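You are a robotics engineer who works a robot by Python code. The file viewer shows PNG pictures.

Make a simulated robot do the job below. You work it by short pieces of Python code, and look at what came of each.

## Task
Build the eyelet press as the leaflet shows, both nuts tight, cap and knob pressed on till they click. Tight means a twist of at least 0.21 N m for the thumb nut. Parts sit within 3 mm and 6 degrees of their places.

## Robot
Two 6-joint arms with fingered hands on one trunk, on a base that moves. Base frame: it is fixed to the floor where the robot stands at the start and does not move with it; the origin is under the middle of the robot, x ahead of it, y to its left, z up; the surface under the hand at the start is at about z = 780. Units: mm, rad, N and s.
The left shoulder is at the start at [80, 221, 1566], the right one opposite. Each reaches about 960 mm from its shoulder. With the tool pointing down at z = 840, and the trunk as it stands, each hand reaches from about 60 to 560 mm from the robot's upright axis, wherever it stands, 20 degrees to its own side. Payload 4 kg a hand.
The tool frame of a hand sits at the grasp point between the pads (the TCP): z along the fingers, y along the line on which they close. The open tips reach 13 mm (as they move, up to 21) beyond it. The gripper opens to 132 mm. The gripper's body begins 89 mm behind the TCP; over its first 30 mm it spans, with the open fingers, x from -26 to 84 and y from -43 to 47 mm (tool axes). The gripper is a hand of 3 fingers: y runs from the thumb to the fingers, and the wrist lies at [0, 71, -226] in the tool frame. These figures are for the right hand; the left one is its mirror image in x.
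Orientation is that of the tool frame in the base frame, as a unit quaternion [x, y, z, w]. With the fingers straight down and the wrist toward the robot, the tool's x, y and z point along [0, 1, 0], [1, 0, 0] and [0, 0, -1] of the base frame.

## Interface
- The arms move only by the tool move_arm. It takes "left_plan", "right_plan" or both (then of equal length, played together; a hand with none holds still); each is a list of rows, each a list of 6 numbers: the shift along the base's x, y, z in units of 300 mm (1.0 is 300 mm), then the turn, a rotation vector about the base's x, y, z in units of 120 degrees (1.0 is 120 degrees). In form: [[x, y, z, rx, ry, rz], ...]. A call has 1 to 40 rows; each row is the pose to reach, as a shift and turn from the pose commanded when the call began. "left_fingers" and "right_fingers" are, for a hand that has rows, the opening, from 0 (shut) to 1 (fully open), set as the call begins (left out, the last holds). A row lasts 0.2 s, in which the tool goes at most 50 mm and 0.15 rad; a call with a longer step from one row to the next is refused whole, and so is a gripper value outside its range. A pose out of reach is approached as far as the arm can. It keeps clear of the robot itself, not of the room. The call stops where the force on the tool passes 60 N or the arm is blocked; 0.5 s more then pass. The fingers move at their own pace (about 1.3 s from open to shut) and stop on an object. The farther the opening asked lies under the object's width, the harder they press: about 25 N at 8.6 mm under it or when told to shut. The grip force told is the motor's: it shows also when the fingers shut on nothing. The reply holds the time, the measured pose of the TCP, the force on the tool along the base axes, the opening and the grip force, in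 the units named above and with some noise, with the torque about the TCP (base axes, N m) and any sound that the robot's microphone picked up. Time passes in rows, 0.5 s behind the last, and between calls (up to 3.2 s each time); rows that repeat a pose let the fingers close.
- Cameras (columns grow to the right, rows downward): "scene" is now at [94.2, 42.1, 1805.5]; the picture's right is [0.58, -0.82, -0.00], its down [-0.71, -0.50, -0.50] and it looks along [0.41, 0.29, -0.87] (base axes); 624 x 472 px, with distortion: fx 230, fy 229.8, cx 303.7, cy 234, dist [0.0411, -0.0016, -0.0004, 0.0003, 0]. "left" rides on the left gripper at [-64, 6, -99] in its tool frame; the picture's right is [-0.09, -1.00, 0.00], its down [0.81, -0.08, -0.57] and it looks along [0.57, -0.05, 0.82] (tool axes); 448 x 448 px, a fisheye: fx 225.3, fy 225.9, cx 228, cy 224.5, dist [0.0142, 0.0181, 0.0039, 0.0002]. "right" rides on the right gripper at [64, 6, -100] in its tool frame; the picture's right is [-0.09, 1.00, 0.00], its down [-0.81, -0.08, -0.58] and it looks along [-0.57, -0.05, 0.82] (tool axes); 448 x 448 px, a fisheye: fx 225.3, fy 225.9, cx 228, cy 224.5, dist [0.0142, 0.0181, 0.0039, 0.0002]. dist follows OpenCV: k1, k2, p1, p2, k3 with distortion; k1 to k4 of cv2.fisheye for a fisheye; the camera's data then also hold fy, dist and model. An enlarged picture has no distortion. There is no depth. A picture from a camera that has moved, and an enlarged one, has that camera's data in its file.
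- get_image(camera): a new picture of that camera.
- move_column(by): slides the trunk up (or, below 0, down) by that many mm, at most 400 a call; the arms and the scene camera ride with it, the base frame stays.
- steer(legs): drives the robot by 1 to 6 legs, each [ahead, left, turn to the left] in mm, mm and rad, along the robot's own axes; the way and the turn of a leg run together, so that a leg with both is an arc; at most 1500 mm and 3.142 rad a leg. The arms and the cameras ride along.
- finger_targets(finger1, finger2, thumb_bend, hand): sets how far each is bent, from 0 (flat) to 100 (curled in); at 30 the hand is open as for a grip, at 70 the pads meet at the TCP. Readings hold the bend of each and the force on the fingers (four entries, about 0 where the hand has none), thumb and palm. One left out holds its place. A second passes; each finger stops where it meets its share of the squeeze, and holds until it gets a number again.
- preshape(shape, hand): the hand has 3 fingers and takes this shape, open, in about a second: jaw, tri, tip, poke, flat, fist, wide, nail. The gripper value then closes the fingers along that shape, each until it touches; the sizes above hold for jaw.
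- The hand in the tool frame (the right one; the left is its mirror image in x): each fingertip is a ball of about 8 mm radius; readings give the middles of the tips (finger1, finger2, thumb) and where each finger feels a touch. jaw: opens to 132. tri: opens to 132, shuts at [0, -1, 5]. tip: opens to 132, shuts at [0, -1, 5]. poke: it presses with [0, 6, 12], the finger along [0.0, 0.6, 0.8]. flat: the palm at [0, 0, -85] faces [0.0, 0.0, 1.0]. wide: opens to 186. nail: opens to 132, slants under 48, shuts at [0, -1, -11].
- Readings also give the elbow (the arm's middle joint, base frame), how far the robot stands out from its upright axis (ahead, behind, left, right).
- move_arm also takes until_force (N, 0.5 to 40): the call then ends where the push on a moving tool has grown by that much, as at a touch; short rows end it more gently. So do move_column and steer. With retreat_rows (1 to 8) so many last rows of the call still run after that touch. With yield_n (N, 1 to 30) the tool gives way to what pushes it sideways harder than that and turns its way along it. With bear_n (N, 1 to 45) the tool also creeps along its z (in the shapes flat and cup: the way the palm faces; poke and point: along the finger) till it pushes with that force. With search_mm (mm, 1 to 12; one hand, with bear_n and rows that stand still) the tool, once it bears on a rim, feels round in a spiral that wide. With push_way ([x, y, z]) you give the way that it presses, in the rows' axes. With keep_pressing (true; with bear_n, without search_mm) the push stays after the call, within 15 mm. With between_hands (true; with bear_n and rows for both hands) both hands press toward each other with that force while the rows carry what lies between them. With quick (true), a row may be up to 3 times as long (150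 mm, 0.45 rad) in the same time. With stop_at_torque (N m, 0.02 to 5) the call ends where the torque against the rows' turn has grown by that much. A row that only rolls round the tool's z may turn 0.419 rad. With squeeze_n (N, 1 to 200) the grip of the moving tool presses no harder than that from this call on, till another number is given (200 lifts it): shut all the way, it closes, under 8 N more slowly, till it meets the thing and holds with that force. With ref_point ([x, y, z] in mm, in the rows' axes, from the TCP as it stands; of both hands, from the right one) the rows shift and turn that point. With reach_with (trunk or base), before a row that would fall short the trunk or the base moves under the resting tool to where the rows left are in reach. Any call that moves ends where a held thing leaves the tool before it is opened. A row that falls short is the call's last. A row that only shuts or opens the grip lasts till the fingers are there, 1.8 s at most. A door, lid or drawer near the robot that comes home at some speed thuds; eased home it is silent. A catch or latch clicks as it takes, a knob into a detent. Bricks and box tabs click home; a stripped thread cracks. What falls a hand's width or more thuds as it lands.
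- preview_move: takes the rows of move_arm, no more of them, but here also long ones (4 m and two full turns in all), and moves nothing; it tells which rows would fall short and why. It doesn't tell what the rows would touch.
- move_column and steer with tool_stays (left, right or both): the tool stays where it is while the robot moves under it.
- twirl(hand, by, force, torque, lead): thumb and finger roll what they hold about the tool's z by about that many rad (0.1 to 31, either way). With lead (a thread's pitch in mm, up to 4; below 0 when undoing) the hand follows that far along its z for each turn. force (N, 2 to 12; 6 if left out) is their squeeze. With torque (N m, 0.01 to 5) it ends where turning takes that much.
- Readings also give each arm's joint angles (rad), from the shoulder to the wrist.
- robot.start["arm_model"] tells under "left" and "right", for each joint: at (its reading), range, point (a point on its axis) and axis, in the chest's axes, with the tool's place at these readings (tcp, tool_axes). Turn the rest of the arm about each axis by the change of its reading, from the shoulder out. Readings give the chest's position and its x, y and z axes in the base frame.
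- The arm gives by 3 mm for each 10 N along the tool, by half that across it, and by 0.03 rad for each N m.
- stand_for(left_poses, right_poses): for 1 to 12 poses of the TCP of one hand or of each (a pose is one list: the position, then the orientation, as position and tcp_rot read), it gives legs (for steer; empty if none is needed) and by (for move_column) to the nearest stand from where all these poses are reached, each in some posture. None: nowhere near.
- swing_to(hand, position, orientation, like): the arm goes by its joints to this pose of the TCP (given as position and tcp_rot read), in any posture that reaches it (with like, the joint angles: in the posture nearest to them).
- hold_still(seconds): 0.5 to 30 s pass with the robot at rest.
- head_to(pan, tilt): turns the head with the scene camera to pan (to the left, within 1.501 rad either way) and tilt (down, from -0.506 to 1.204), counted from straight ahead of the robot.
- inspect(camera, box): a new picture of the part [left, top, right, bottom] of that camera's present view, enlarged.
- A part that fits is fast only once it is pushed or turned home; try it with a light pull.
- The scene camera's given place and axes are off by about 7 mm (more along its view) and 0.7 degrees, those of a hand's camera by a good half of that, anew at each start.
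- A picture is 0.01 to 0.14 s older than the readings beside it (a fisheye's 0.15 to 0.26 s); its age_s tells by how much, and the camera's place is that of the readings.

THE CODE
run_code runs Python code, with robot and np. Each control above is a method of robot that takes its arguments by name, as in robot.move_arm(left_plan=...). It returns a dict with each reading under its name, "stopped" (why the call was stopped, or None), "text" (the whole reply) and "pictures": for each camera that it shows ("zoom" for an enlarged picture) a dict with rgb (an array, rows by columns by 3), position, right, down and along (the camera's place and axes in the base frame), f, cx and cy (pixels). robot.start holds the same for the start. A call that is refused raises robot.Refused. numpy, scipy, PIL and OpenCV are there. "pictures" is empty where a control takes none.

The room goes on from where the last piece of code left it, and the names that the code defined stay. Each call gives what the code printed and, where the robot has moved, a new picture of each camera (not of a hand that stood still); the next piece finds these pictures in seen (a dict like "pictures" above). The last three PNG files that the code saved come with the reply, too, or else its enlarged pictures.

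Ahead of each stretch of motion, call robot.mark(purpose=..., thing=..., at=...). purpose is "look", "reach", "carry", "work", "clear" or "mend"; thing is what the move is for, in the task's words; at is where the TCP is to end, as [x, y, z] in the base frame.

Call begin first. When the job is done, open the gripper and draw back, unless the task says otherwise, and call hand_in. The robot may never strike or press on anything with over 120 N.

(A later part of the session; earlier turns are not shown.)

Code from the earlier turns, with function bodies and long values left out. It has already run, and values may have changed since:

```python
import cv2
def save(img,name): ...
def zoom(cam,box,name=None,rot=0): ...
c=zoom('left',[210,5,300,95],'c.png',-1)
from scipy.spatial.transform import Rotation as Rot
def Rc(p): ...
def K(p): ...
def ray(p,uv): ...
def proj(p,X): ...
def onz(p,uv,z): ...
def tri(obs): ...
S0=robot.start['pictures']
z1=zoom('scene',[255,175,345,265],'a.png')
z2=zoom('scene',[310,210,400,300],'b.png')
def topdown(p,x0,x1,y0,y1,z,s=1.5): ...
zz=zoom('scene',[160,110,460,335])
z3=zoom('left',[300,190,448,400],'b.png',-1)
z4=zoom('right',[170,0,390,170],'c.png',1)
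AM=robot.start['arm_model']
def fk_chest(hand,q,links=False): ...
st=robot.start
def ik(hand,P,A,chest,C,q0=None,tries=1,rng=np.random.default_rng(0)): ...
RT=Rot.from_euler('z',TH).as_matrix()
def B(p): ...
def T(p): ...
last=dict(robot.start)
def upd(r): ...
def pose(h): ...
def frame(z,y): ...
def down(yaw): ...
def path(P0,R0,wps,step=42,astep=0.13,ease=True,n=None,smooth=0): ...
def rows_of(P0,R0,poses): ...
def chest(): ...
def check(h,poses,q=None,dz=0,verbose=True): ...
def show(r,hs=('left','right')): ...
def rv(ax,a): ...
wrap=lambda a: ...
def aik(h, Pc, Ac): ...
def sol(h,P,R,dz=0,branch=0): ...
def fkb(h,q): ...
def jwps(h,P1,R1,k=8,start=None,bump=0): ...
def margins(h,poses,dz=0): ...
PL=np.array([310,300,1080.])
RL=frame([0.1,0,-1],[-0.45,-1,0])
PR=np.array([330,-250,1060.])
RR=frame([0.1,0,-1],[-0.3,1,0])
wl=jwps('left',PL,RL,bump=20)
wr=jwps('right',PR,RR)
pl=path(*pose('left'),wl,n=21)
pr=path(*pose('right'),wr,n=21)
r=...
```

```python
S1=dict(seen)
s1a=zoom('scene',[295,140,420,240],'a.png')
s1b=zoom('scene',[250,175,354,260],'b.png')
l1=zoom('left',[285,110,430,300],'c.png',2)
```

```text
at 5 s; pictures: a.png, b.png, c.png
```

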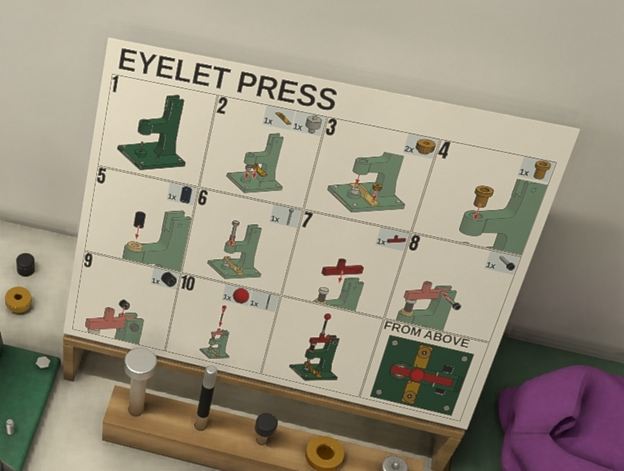

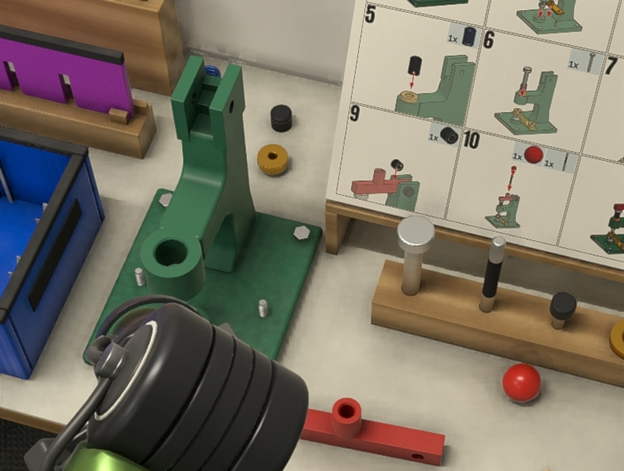

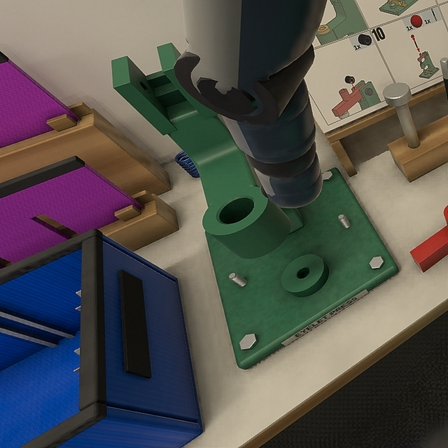

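```python
def ur(uv,n=448): return (n-1-uv[0],n-1-uv[1])   # undo the half turn of a saved picture
for nm,a,b in [('boss top',(171,252),(236,210)),('studL top',(139,271),(232,276)),('studR top',(263,303),(341,217)),('bolt BR',(302,232),(328,174)),('fork L front top',(178,98),(116,88)),('ram top',(416,232),(398,91)),('box corner',(88,148),(96,232)),('spring top',(211,70),(184,158))]:
    X,e=tri([(s1b,a),(l1,ur(b))]); print(nm,T(X),e)
for nm,b,z in [('bolt FL',(248,342),795),('bolt FR',(376,262),795),('seat',(304,273),805),('edge',(215,447),775),('edge',(447,288),775)]:
    print(nm,T(onz(l1,ur(b),z)))
for nm,a,z in [('cap',(281,112),795),('nut2',(272,156),787),('wall',(300,88),775),('knob',(521,382),792),('lever socket',(346,408),815),('leaflet foot',(331,252),775)]:
    print(nm,T(onz(s1b,a,z)))
```

```text
boss top [627.22 299.42 916.89] [11.37, 11.37]
studL top [659.55 355.43 812.22] [13.17, 13.17]
studR top [689.15 241.61 769.55] [11.45, 11.45]
bolt BR [777.21 228.89 768.69] [11.39, 11.39]
fork L front top [ 714.45  316.77 1006.52] [13.74, 13.74]
ram top [730.48 106.64 883.26] [9.13, 9.13]
box corner [724.01 417.99 889.1 ] [13.65, 13.65]
spring top [925.97 377.92 791.82] [16.74, 16.74]
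bolt FL [587.44 377.88 795.  ]
bolt FR [588.13 240.77 795.  ]
seat [619.18 308.1  805.  ]
edge [523.56 430.11 775.  ]
edge [520.05 191.37 775.  ]
cap [888.88 273.85 795.  ]
nut2 [838.9  268.57 787.  ]
wall [940.65 269.12 775.  ]
knob [653.29 -20.07 792.  ]
lever socket [574.93 121.23 815.  ]
leaflet foot [752.09 183.39 775.  ]
at 5 s; pictures: none, as the robot has not moved
```

```python
robot.mark(purpose='reach',thing='eyelet press parts',at=list(map(float,B([563,-20,960]))))
r=upd(robot.steer(legs=[[194,268,0.34]])); show(r); print(r['robot x, y, heading'])
if not r['stopped']:
    r=upd(robot.move_column(by=-100)); show(r)
    r=upd(robot.head_to(pan=-0.05,tilt=1.0)); print(r['text'])
```

```text
t 7.1 stopped None
left T [ 541.79  528.58 1081.4 ] y [-0.4  -0.92 -0.04] z [ 0.1   0.   -0.99] F [-0.99  1.41 -0.4 ] M [-0.02 -0.    0.05] open 131.9 grip 0.1 q [ 0.08 -0.53  0.    2.44 -0.6  -1.46 -2.11]
right T [ 564.3   -22.79 1062.1 ] y [-0.29  0.96 -0.03] z [ 0.11  0.   -0.99] F [-0.38 -0.18  0.1 ] M [ 0.01 -0.   -0.01] open 131.7 grip 0.0 q [-0.18 -0.45  0.    2.34 -0.72 -1.67 -1.8 ]
  | chest position: [145.2, 290.6, 1566.3]
[144.5, 292.1, 0.341]
t 8.8 stopped None
left T [544.61 530.55 980.7 ] y [-0.4  -0.92 -0.04] z [ 0.1  0.  -1. ] F [0.51 0.24 0.5 ] M [-0.01 -0.01 -0.02] open 131.9 grip 0.0 q [ 0.08 -0.53  0.    2.44 -0.6  -1.46 -2.11]
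right T [564.8  -19.58 963.5 ] y [-0.29  0.96 -0.03] z [ 0.1  -0.   -0.99] F [-0.14 -0.69 -0.3 ] M [ 0.01 -0.   -0.01] open 131.7 grip 0.1 q [-0.18 -0.45  0.    2.34 -0.72 -1.67 -1.8 ]
  | chest position: [146.3, 295.8, 1465.5]
t: 10.3
left_position: [335.4, 681.8, 980.4]
left_tcp_rot: [0.998, -0.036, 0.045, -0.018]
left_force: [-0.4, 0.1, 0.6]
left_moment: [0.01, -0.02, 0.01]
left_opening: 131.9
left_finger_force: 0.1
left_shape: jaw
left_bend: [30.0, 30.0, 30.0]
left_finger forces: [0.0, 0.0, 0.0, 0.1, 0.0, 0.1]
left_fingertips: [[-12.4, 74.1, 4.8], [12.2, 75.2, 4.8], [-0.1, -74.7, 3.6]]
left_joint angles: [0.08, -0.525, 0.0, 2.44, -0.597, -1.461, -2.11]
left_elbow: [3.5, 465.9, 1121.9]
right_position: [539.8, 169.3, 960.8]
right_tcp_rot: [-0.309, 0.95, 0.0, 0.051]
right_force: [-0.5, 0.1, -0.5]
right_moment: [0.02, -0.02, 0.01]
right_opening: 131.7
right_finger_force: 0.0
right_shape: jaw
right_bend: [30.0, 30.0, 30.0]
right_finger forces: [0.0, 0.0, 0.1, 0.0, 0.0, 0.0]
right_fingertips: [[12.0, 74.3, 5.7], [-11.9, 74.1, 5.0], [-0.5, -75.5, 3.7]]
right_joint angles: [-0.185, -0.447, 0.0, 2.34, -0.719, -1.672, -1.796]
right_elbow: [184.8, 47.5, 1110.9]
trunk travel left (down, up): [-719.0, 121.0]
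robot x, y, heading: [144.5, 292.4, 0.341]
stands out: [362.0, 290.0, 383.0, 336.0]
chest position: [146.1, 295.7, 1465.8]
chest axes: [[0.9416, 0.3368, -0.0004], [-0.3368, 0.9416, 0.0], [0.0003, 0.0002, 1.0]]
head pan, tilt: [-0.049, 0.998]
at 10 s; pictures: scene, right, left
```

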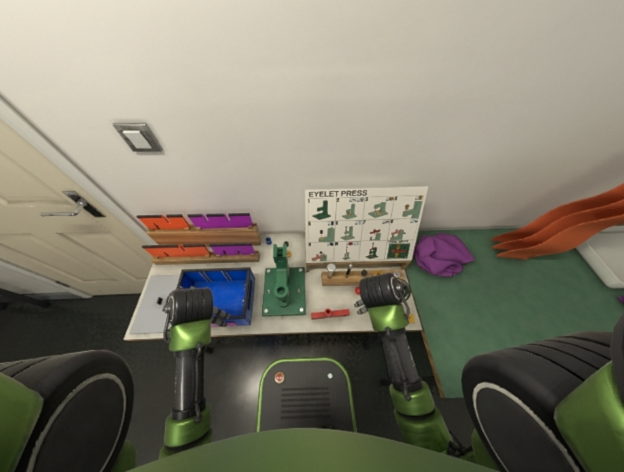

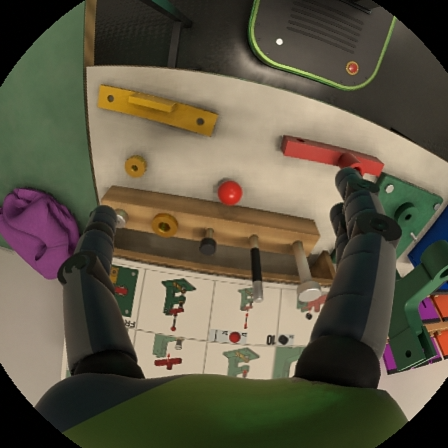

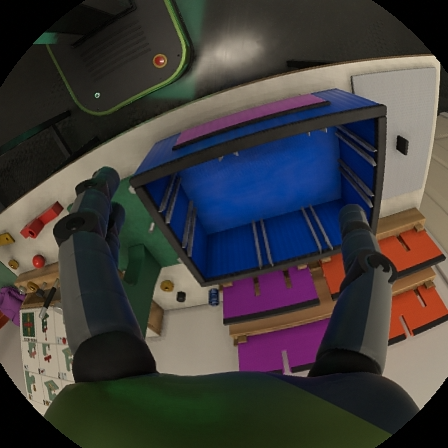

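```python
S2=dict(seen); st2=dict(last)
s2a=zoom('scene',[228,232,340,322],'a.png')
s2b=zoom('scene',[302,185,432,268],'b.png')
r2a=zoom('right',[350,150,448,380],'c.png',2)
```

```text
at 10 s; pictures: a.png, b.png, c.png
```

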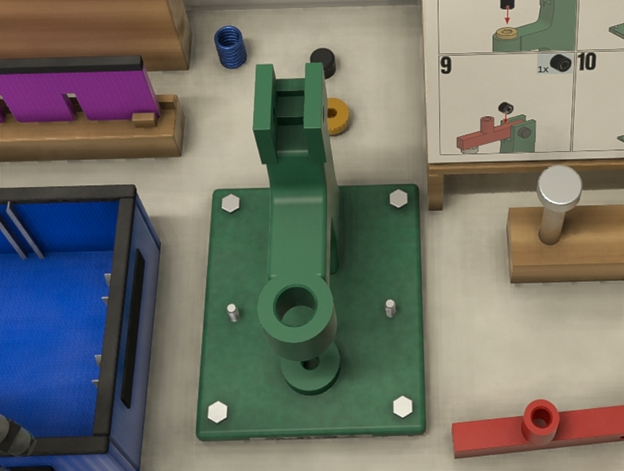

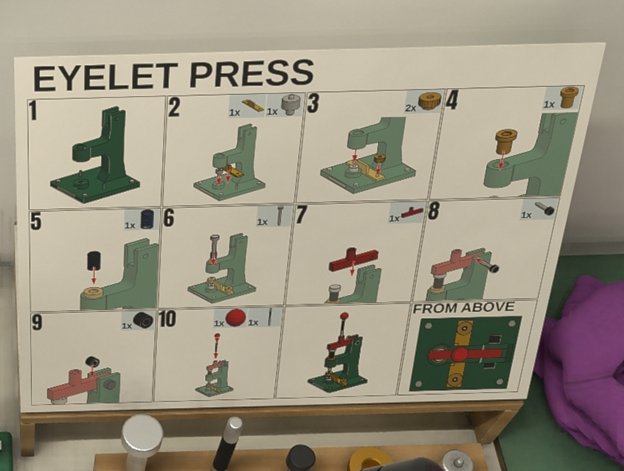

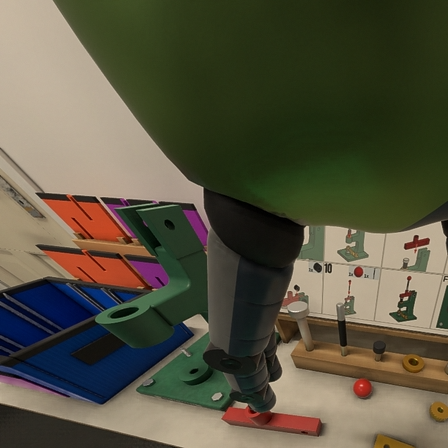

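```python
r2b=zoom('right',[90,65,235,200],'a.png',2)
r2c=zoom('right',[190,175,335,315],'b.png',2)
r2d=zoom('right',[270,100,400,200],'c.png',2)
```

```text
at 10 s; pictures: a.png, b.png, c.png
```

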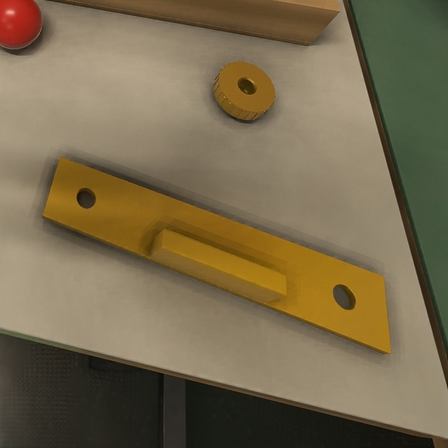

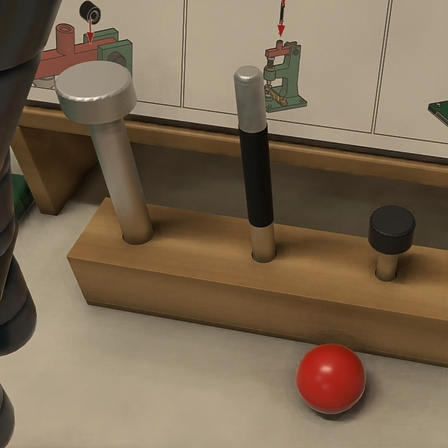

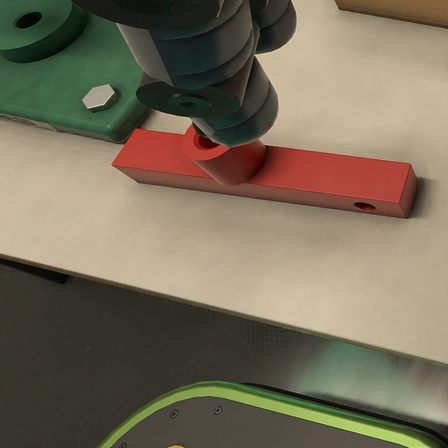

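```python
def big(p,box,s,name,rot=0):
    im=p['rgb'][box[1]:box[3],box[0]:box[2]]
    im=cv2.resize(im,None,fx=s,fy=s,interpolation=cv2.INTER_CUBIC); save(np.ascontiguousarray(np.rot90(im,rot)),name)
p=zoom('scene',[320,195,424,265]); big(p,[0,0,624,471],2,'a.png')
p=zoom('right',[260,275,340,355]); big(p,[0,0,448,448],1.5,'b.png',2)
p=zoom('right',[130,300,210,380]); big(p,[0,0,448,448],1.5,'c.png',2)
```

```text
at 10 s; pictures: a.png, b.png, c.png
```

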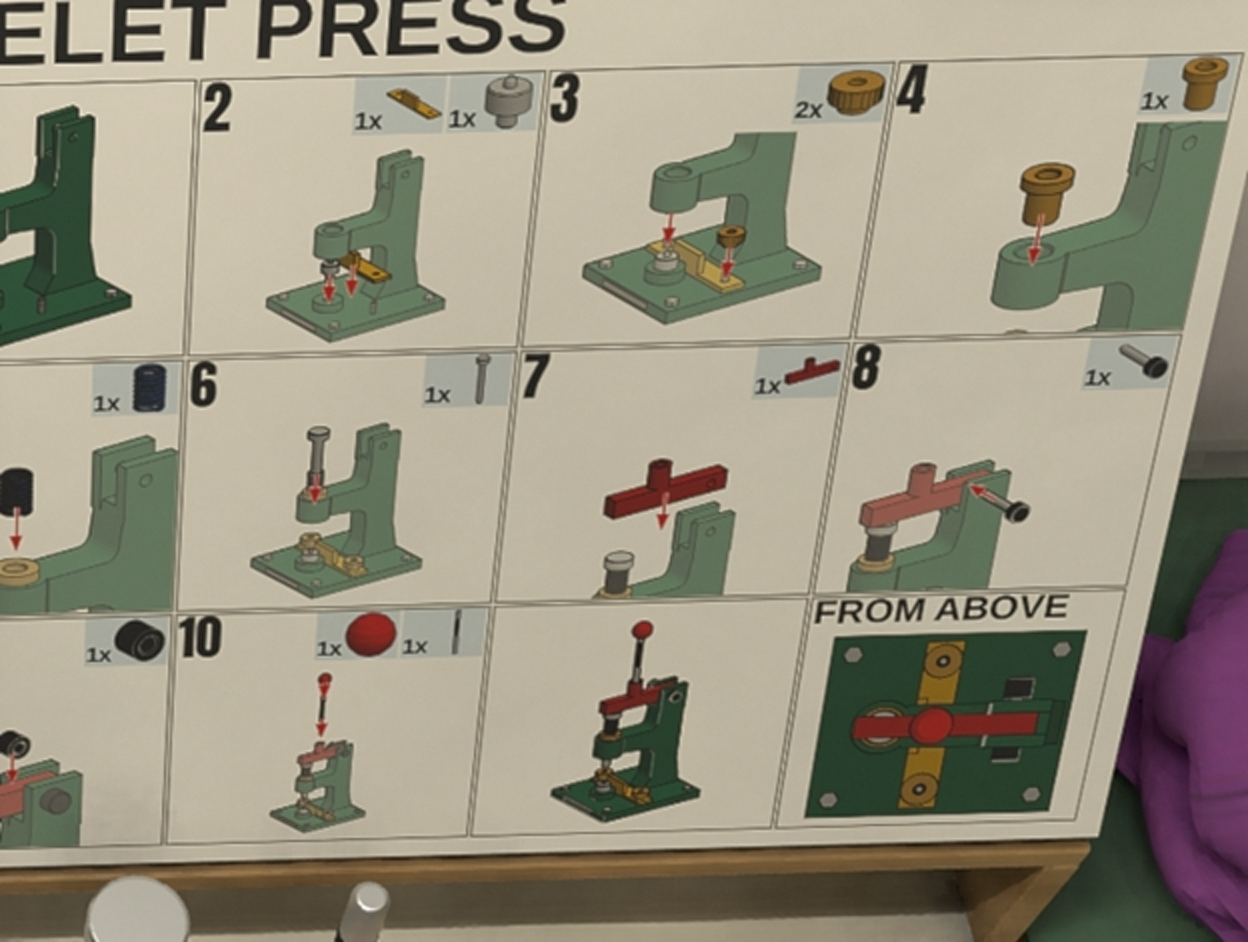

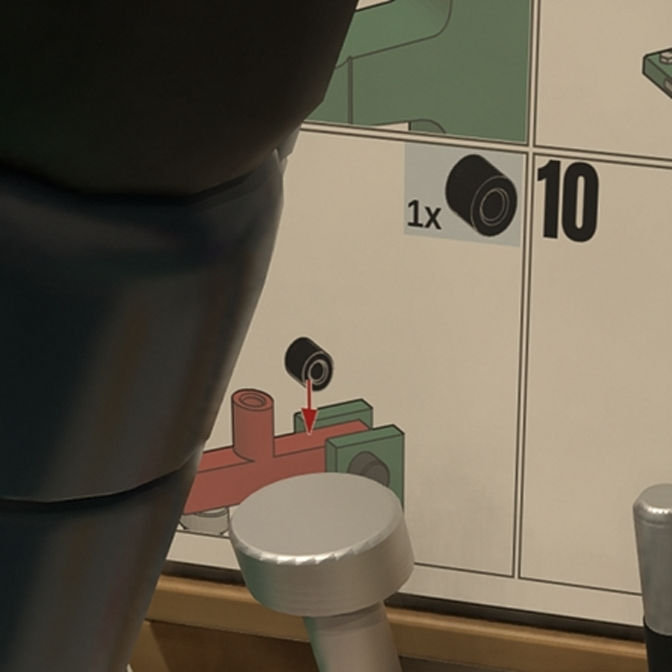

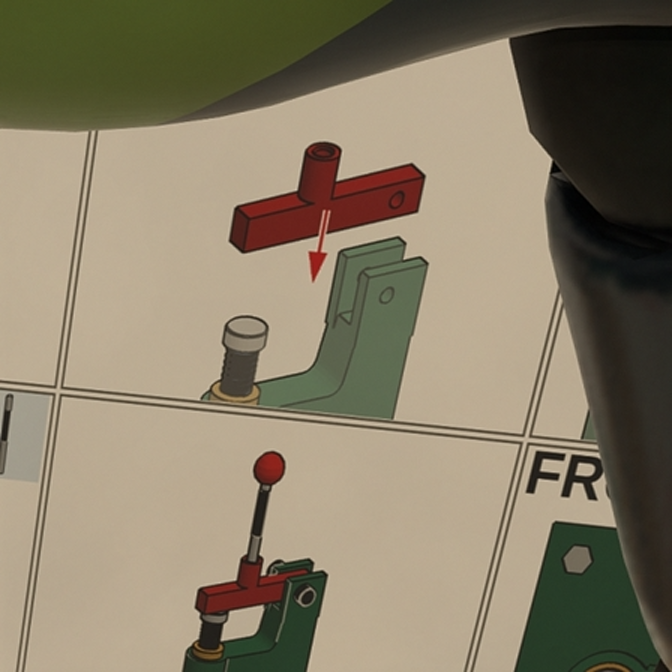

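```python
SHOTS={}   # name -> dict(cam, raw, tiles)
def addshot(name,cam,raw,tiles): SHOTS[name]=dict(cam=cam,raw=raw,tiles=list(tiles),pos=np.mean([t['position'] for t in [raw]+list(tiles)],0))
addshot('s0','scene',S0['scene'],[z1,z2,zz]); addshot('l0','left',S0['left'],[a,b,c,z3]); addshot('r0','right',S0['right'],[z4])
addshot('s1','scene',S1['scene'],[s1a,s1b]); addshot('l1','left',S1['left'],[l1]); addshot('r1','right',S1['right'],[])
def tiles(cam,box,size):
    out=[]; W,H=(624,472) if cam=='scene' else (448,448); sx,sy=(size*624/472,size) if cam=='scene' else (size,size)
    nx=max(1,int(np.ceil((box[2]-box[0]-10)/(sx-10)))); ny=max(1,int(np.ceil((box[3]-box[1]-10)/(sy-10))))
    for x in (np.linspace(box[0],box[2]-sx,nx) if nx>1 else [(box[0]+box[2]-sx)/2]):
        for y in (np.linspace(box[1],box[3]-sy,ny) if ny>1 else [(box[1]+box[3]-sy)/2]):
            x=np.clip(x,0,W-sx); y=np.clip(y,0,H-sy)
            if cam!='scene' and np.hypot(x+sx/2-228,y+sy/2-224)>235: continue
            try: out.append(zoom(cam,[x,y,x+sx,y+sy]))
            except robot.Refused as e: print(e)
    return out
import time; t0=time.time()
addshot('s2','scene',S2['scene'],tiles('scene',[235,182,440,335],79))
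addshot('r2','right',S2['right'],tiles('right',[60,60,448,390],80))
addshot('l2','left',S2['left'],tiles('left',[0,170,240,400],80))
print(time.time()-t0,{k:len(v['tiles']) for k,v in SHOTS.items()})
print(np.array([t['position'] for t in SHOTS['r2']['tiles']]).std(0),np.array([t['along'] for t in SHOTS['r2']['tiles']]).std(0)*1000)
print([(round(t['f']),t['rgb'].shape) for t in SHOTS['r2']['tiles']])
print(SHOTS['r2']['raw']['position'],SHOTS['r2']['tiles'][0]['position'],SHOTS['r2']['raw']['along'],SHOTS['r2']['tiles'][0]['along'])
save(np.zeros((8,8,3),np.uint8),'a.png')
```

```text
Traceback (most recent call last):
  File "code18", line 4, in <module>
    addshot('s0','scene',S0['scene'],[z1,z2,zz]); addshot('l0','left',S0['left'],[a,b,c,z3]); addshot('r0','right',S0['right'],[z4])
                                                  ~~~~~~~^^^^^^^^^^^^^^^^^^^^^^^^^^^^^^^^^^^
  File "code18", line 3, in addshot
    def addshot(name,cam,raw,tiles): SHOTS[name]=dict(cam=cam,raw=raw,tiles=list(tiles),pos=np.mean([t['position'] for t in [raw]+list(tiles)],0))
                                                                                                     ~^^^^^^^^^^^^
TypeError: tuple indices must be integers or slices, not str
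at 10 s; pictures: none, as the robot has not moved
```

```python
addshot('l0','left',S0['left'],[x for x in (c,z3) if isinstance(x,dict)]); addshot('r0','right',S0['right'],[z4])
addshot('s1','scene',S1['scene'],[s1a,s1b]); addshot('l1','left',S1['left'],[l1]); addshot('r1','right',S1['right'],[])
def tiles(cam,box,size):
    out=[]; W,H=(624,472) if cam=='scene' else (448,448); sx,sy=(size*624/472,size) if cam=='scene' else (size,size)
    nx=max(1,int(np.ceil((box[2]-box[0]-10)/(sx-10)))); ny=max(1,int(np.ceil((box[3]-box[1]-10)/(sy-10))))
    for x in (np.linspace(box[0],box[2]-sx,nx) if nx>1 else [(box[0]+box[2]-sx)/2]):
        for y in (np.linspace(box[1],box[3]-sy,ny) if ny>1 else [(box[1]+box[3]-sy)/2]):
            x=np.clip(x,0,W-sx); y=np.clip(y,0,H-sy)
            if cam!='scene' and np.hypot(x+sx/2-228,y+sy/2-224)>235: continue
            try: out.append(zoom(cam,[x,y,x+sx,y+sy]))
            except robot.Refused as e: print(e)
    return out
import time,os; t0=time.time()
addshot('s2','scene',S2['scene'],tiles('scene',[235,182,440,335],79))
addshot('r2','right',S2['right'],tiles('right',[60,60,448,390],80))
addshot('l2','left',S2['left'],tiles('left',[0,170,240,400],80))
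print(time.time()-t0,{k:len(v['tiles']) for k,v in SHOTS.items()})
print(np.array([t['position'] for t in SHOTS['r2']['tiles']]).std(0),np.array([t['along'] for t in SHOTS['r2']['tiles']]).std(0)*1000)
print([(round(t['f']),t['rgb'].shape[0]) for t in SHOTS['r2']['tiles']])
print(SHOTS['r2']['raw']['position'],SHOTS['r2']['tiles'][0]['position'],SHOTS['r2']['raw']['along'],SHOTS['r2']['tiles'][0]['along'])
save(SHOTS['l2']['tiles'][5]['rgb'],'a.png')
```

```text
72.3181140422821 {'s0': 3, 'l0': 2, 'r0': 1, 's1': 2, 'l1': 1, 'r1': 0, 's2': 9, 'r2': 30, 'l2': 16}
[0. 0. 0.] [0. 0. 0.]
[(643, 448), (787, 448), (885, 448), (787, 448), (641, 448), (797, 448), (1042, 448), (1128, 448), (1042, 448), (792, 448), (900, 448), (1141, 448), (1236, 448), (1141, 448), (896, 448), (819, 448), (1072, 448), (1159, 448), (1072, 448), (814, 448), (677, 448), (832, 448), (932, 448), (832, 448), (673, 448), (264, 448), (550, 448), (638, 448), (550, 448), (265, 448)]
[ 474.6  132.9 1054.6] [ 474.6  132.9 1054.6] [ 0.57  0.32 -0.76] [ 0.57  0.32 -0.76]
at 10 s; pictures: a.png
```

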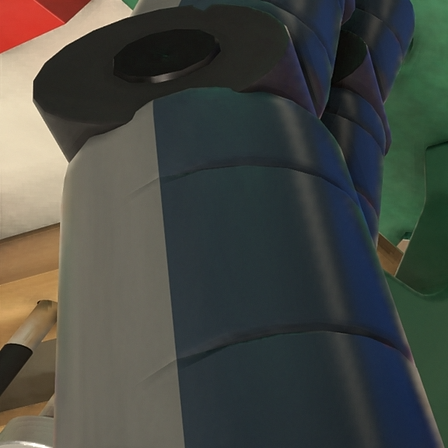

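```python
CAL={c:np.zeros(6) for c in('scene','left','right')}; DEV={}
def campose(n,cal=None,dev=None):
    s=SHOTS[n]; p=s['raw']; c=(cal or CAL)[s['cam']]+((dev if dev is not None else DEV).get(n,0))
    U,_,V=np.linalg.svd(Rc(p)); R0=U@V
    return T(p['position']+R0.T@c[:3]), Rot.from_rotvec(c[3:]/1000).as_matrix()@R0@RT   # table axes: position, rows=camera axes
def sample(n,D):   # D: directions in camera axes (H,W,3)
    s=SHOTS[n]; H,W=D.shape[:2]; d=D.reshape(-1,3); out=np.zeros((H,W,3),np.uint8); best=np.zeros((H,W))
    for t in [s['raw']]+s['tiles']:
        q=dict(t); q['position']=np.zeros(3); q['right'],q['down'],q['along']=np.eye(3)
        if t.get('model')=='radial':
            x=d[:,:2]/d[:,2:]; r2=(x**2).sum(1)[:,None]; k=t['dist']
            xd=x*(1+k[0]*r2+k[1]*r2**2)+np.c_[2*k[2]*x[:,0]*x[:,1]+k[3]*(r2[:,0]+2*x[:,0]**2),k[2]*(r2[:,0]+2*x[:,1]**2)+2*k[3]*x[:,0]*x[:,1]]
            uv=xd*[t['f'],t['fy']]+[t['cx'],t['cy']]
        else: uv=proj(q,d)
        uv=uv.reshape(H,W,2).astype(np.float32); h,w=t['rgb'].shape[:2]
        ok=(uv[...,0]>0)&(uv[...,0]<w-1)&(uv[...,1]>0)&(uv[...,1]<h-1)&(D[...,2]>0)&(t['f']>best)
        if ok.any():
            im=cv2.remap(t['rgb'],uv[...,0],uv[...,1],cv2.INTER_CUBIC); out[ok]=im[ok]; best[ok]=t['f']
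    return out
class View:
    def __init__(s,n,X,span,px=400,up=None,gain=None):
        s.n=n; o,R=campose(n); a=np.array(X,float)-o; dist=np.linalg.norm(a); a/=dist
        if up is None: up=np.array([0.5,0,1.])
        r=np.cross(a,up); r/=np.linalg.norm(r); s.M=np.array([r,np.cross(a,r),a])@R.T; s.f=px*dist/span; s.c=(px-1)/2; s.px=px
        j,i=np.meshgrid(np.arange(px),np.arange(px)); s.im=sample(n,np.dstack([(j-s.c)/s.f,(i-s.c)/s.f,np.ones_like(j)])@s.M)
        if gain: s.im=(255*(s.im/255.)**(1/gain)).astype(np.uint8)
        s.ov=s.im.copy()
    def cray(s,uv):
        d=np.array([(uv[0]-s.c)/s.f,(uv[1]-s.c)/s.f,1])@s.M; return d/np.linalg.norm(d)
    def ray(s,uv): o,R=campose(s.n); return o,s.cray(uv)@R
    def on(s,uv,val,ax=2): o,d=s.ray(uv); return o+d*(val-o[ax])/d[ax]
    def pr(s,X):
        o,R=campose(s.n); c=(np.array(X,float).reshape(-1,3)-o)@R.T@s.M.T; return c[:,:2]/c[:,2:]*s.f+s.c
    def line(s,X,col=(255,0,255),closed=False):
        cv2.polylines(s.ov,[np.round(s.pr(X)*16).astype(np.int32)],closed,col,1,cv2.LINE_AA,4); return s
    def dots(s,X,col=(255,0,255)):
        for p in s.pr(X): cv2.circle(s.ov,(int(p[0]*16),int(p[1]*16)),16,col,-1,cv2.LINE_AA,4)
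        return s
    def circ(s,C,r,ax=(0,0,1),col=(255,0,255)): return s.dots(circle(C,r,ax,28),col)
    def cross(s,X,col=(255,0,255)):
        for p in s.pr(X): cv2.drawMarker(s.ov,(int(round(p[0])),int(round(p[1]))),col,cv2.MARKER_CROSS,9,1)
        return s
def circle(C,r,ax=(0,0,1),n=40):
    ax=np.array(ax,float); ax/=np.linalg.norm(ax); e1=np.cross(ax,[0,1,0] if abs(ax[1])<.8 else [1,0,0]); e1/=np.linalg.norm(e1); e2=np.cross(ax,e1)
    t=np.linspace(0,2*np.pi,n,endpoint=False)[:,None]; return np.array(C,float)+r*(np.cos(t)*e1+np.sin(t)*e2)
def sheet(vs,name,cols=3,ticks=True):
    ims=[]
    for v in vs:
        im=v.ov.copy()
        if ticks:
            for k in range(0,v.px,50):
                cv2.line(im,(k,0),(k,6),(255,255,0),1); cv2.line(im,(0,k),(6,k),(255,255,0),1)
        cv2.putText(im,v.n,(10,20),cv2.FONT_HERSHEY_SIMPLEX,.5,(255,255,0),1); ims.append(im)
    cols=min(cols,len(ims))
    while len(ims)%cols: ims.append(np.zeros_like(ims[0]))
    save(np.vstack([np.hstack(ims[i:i+cols]) for i in range(0,len(ims),cols)]),name)
def trv(obs):
    A=np.zeros((3,3));b=np.zeros(3);L=[]
    for v,uv in obs:
        o,d=v.ray(uv);M=np.eye(3)-np.outer(d,d);A+=M;b+=M@o;L.append((M,o))
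    X=np.linalg.solve(A,b); return X,[round(float(np.linalg.norm(M@(X-o))),2) for M,o in L]
VP={n:View(n,[670,309,850],330,600) for n in('s2','s1','l1','r2','l2','r1')}
sheet([VP[n] for n in('s2','s1','l1','r2')],'a.png',2)
VF={n:View(n,[620,-90,790],300,600) for n in('s2','s0','r0','r2','l0','l1')}
sheet([VF[n] for n in('s0','r0','r2','l0')],'b.png',2)
```

```text
at 10 s; pictures: a.png, b.png
```

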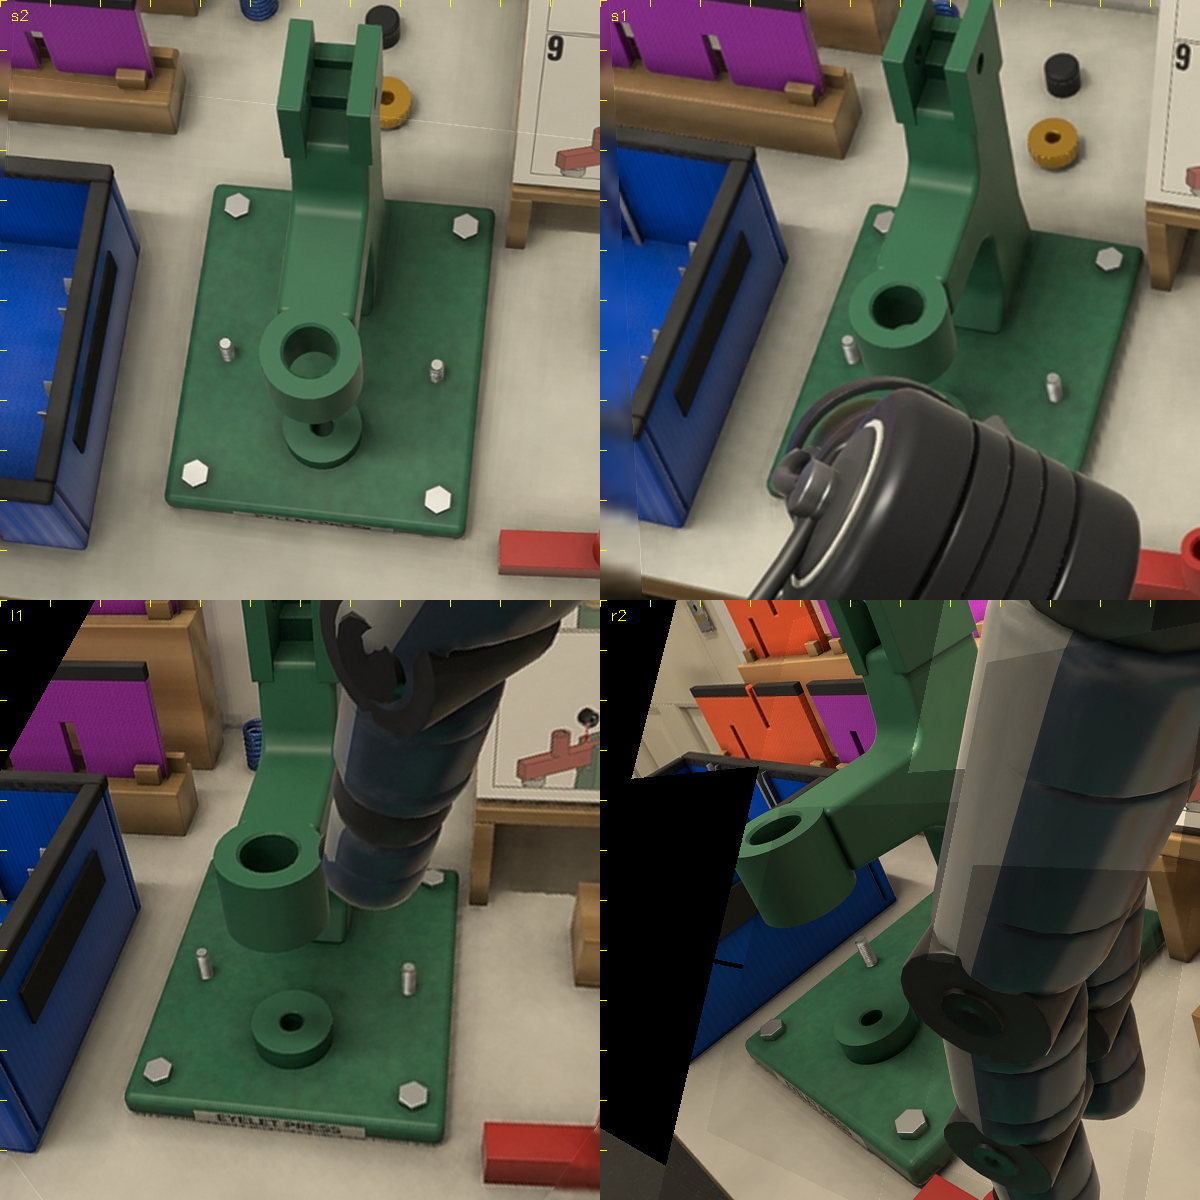

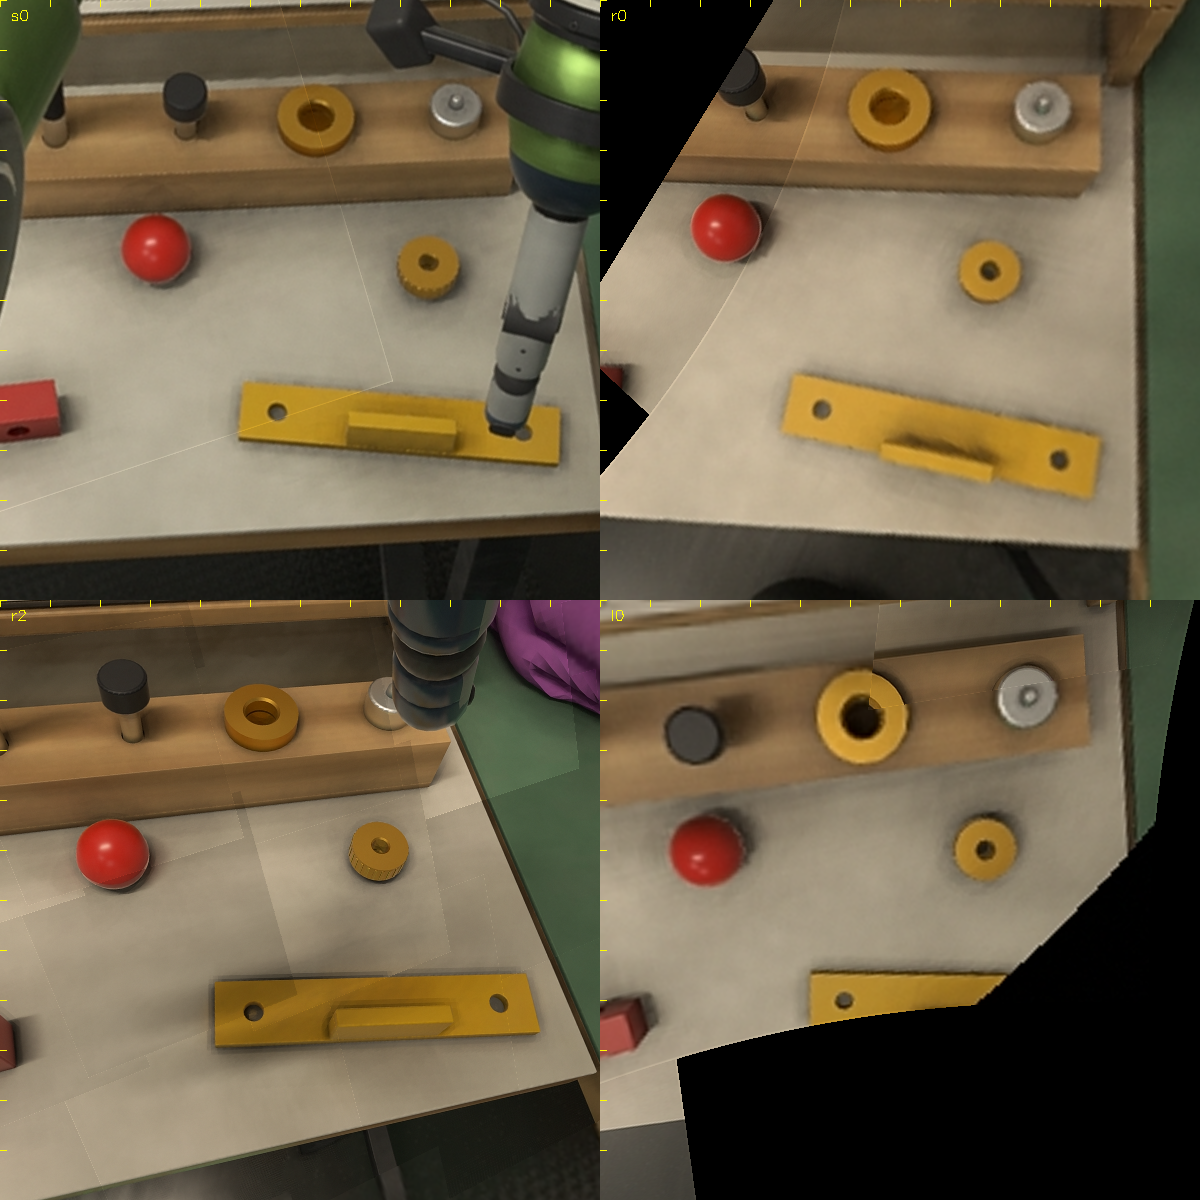

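```python
VR={n:View(n,[690,60,830],330,600) for n in('s2','s1','r2','l2','l1','l0')}
sheet([VR[n] for n in('s2','s1','r2','l2')],'a.png',2)
VB={n:View(n,[800,310,830],330,600) for n in('s2','s1','l2','r2')}
sheet([VP['l2'],VB['l2'],VB['s2'],VB['s1']],'b.png',2)
VK={n:View(n,[740,309,980],130,600) for n in('s2','s1','r2','l1')}
sheet([VK[n] for n in('s2','s1','r2','l1')],'c.png',2)
```

```text
at 10 s; pictures: a.png, b.png, c.png
```

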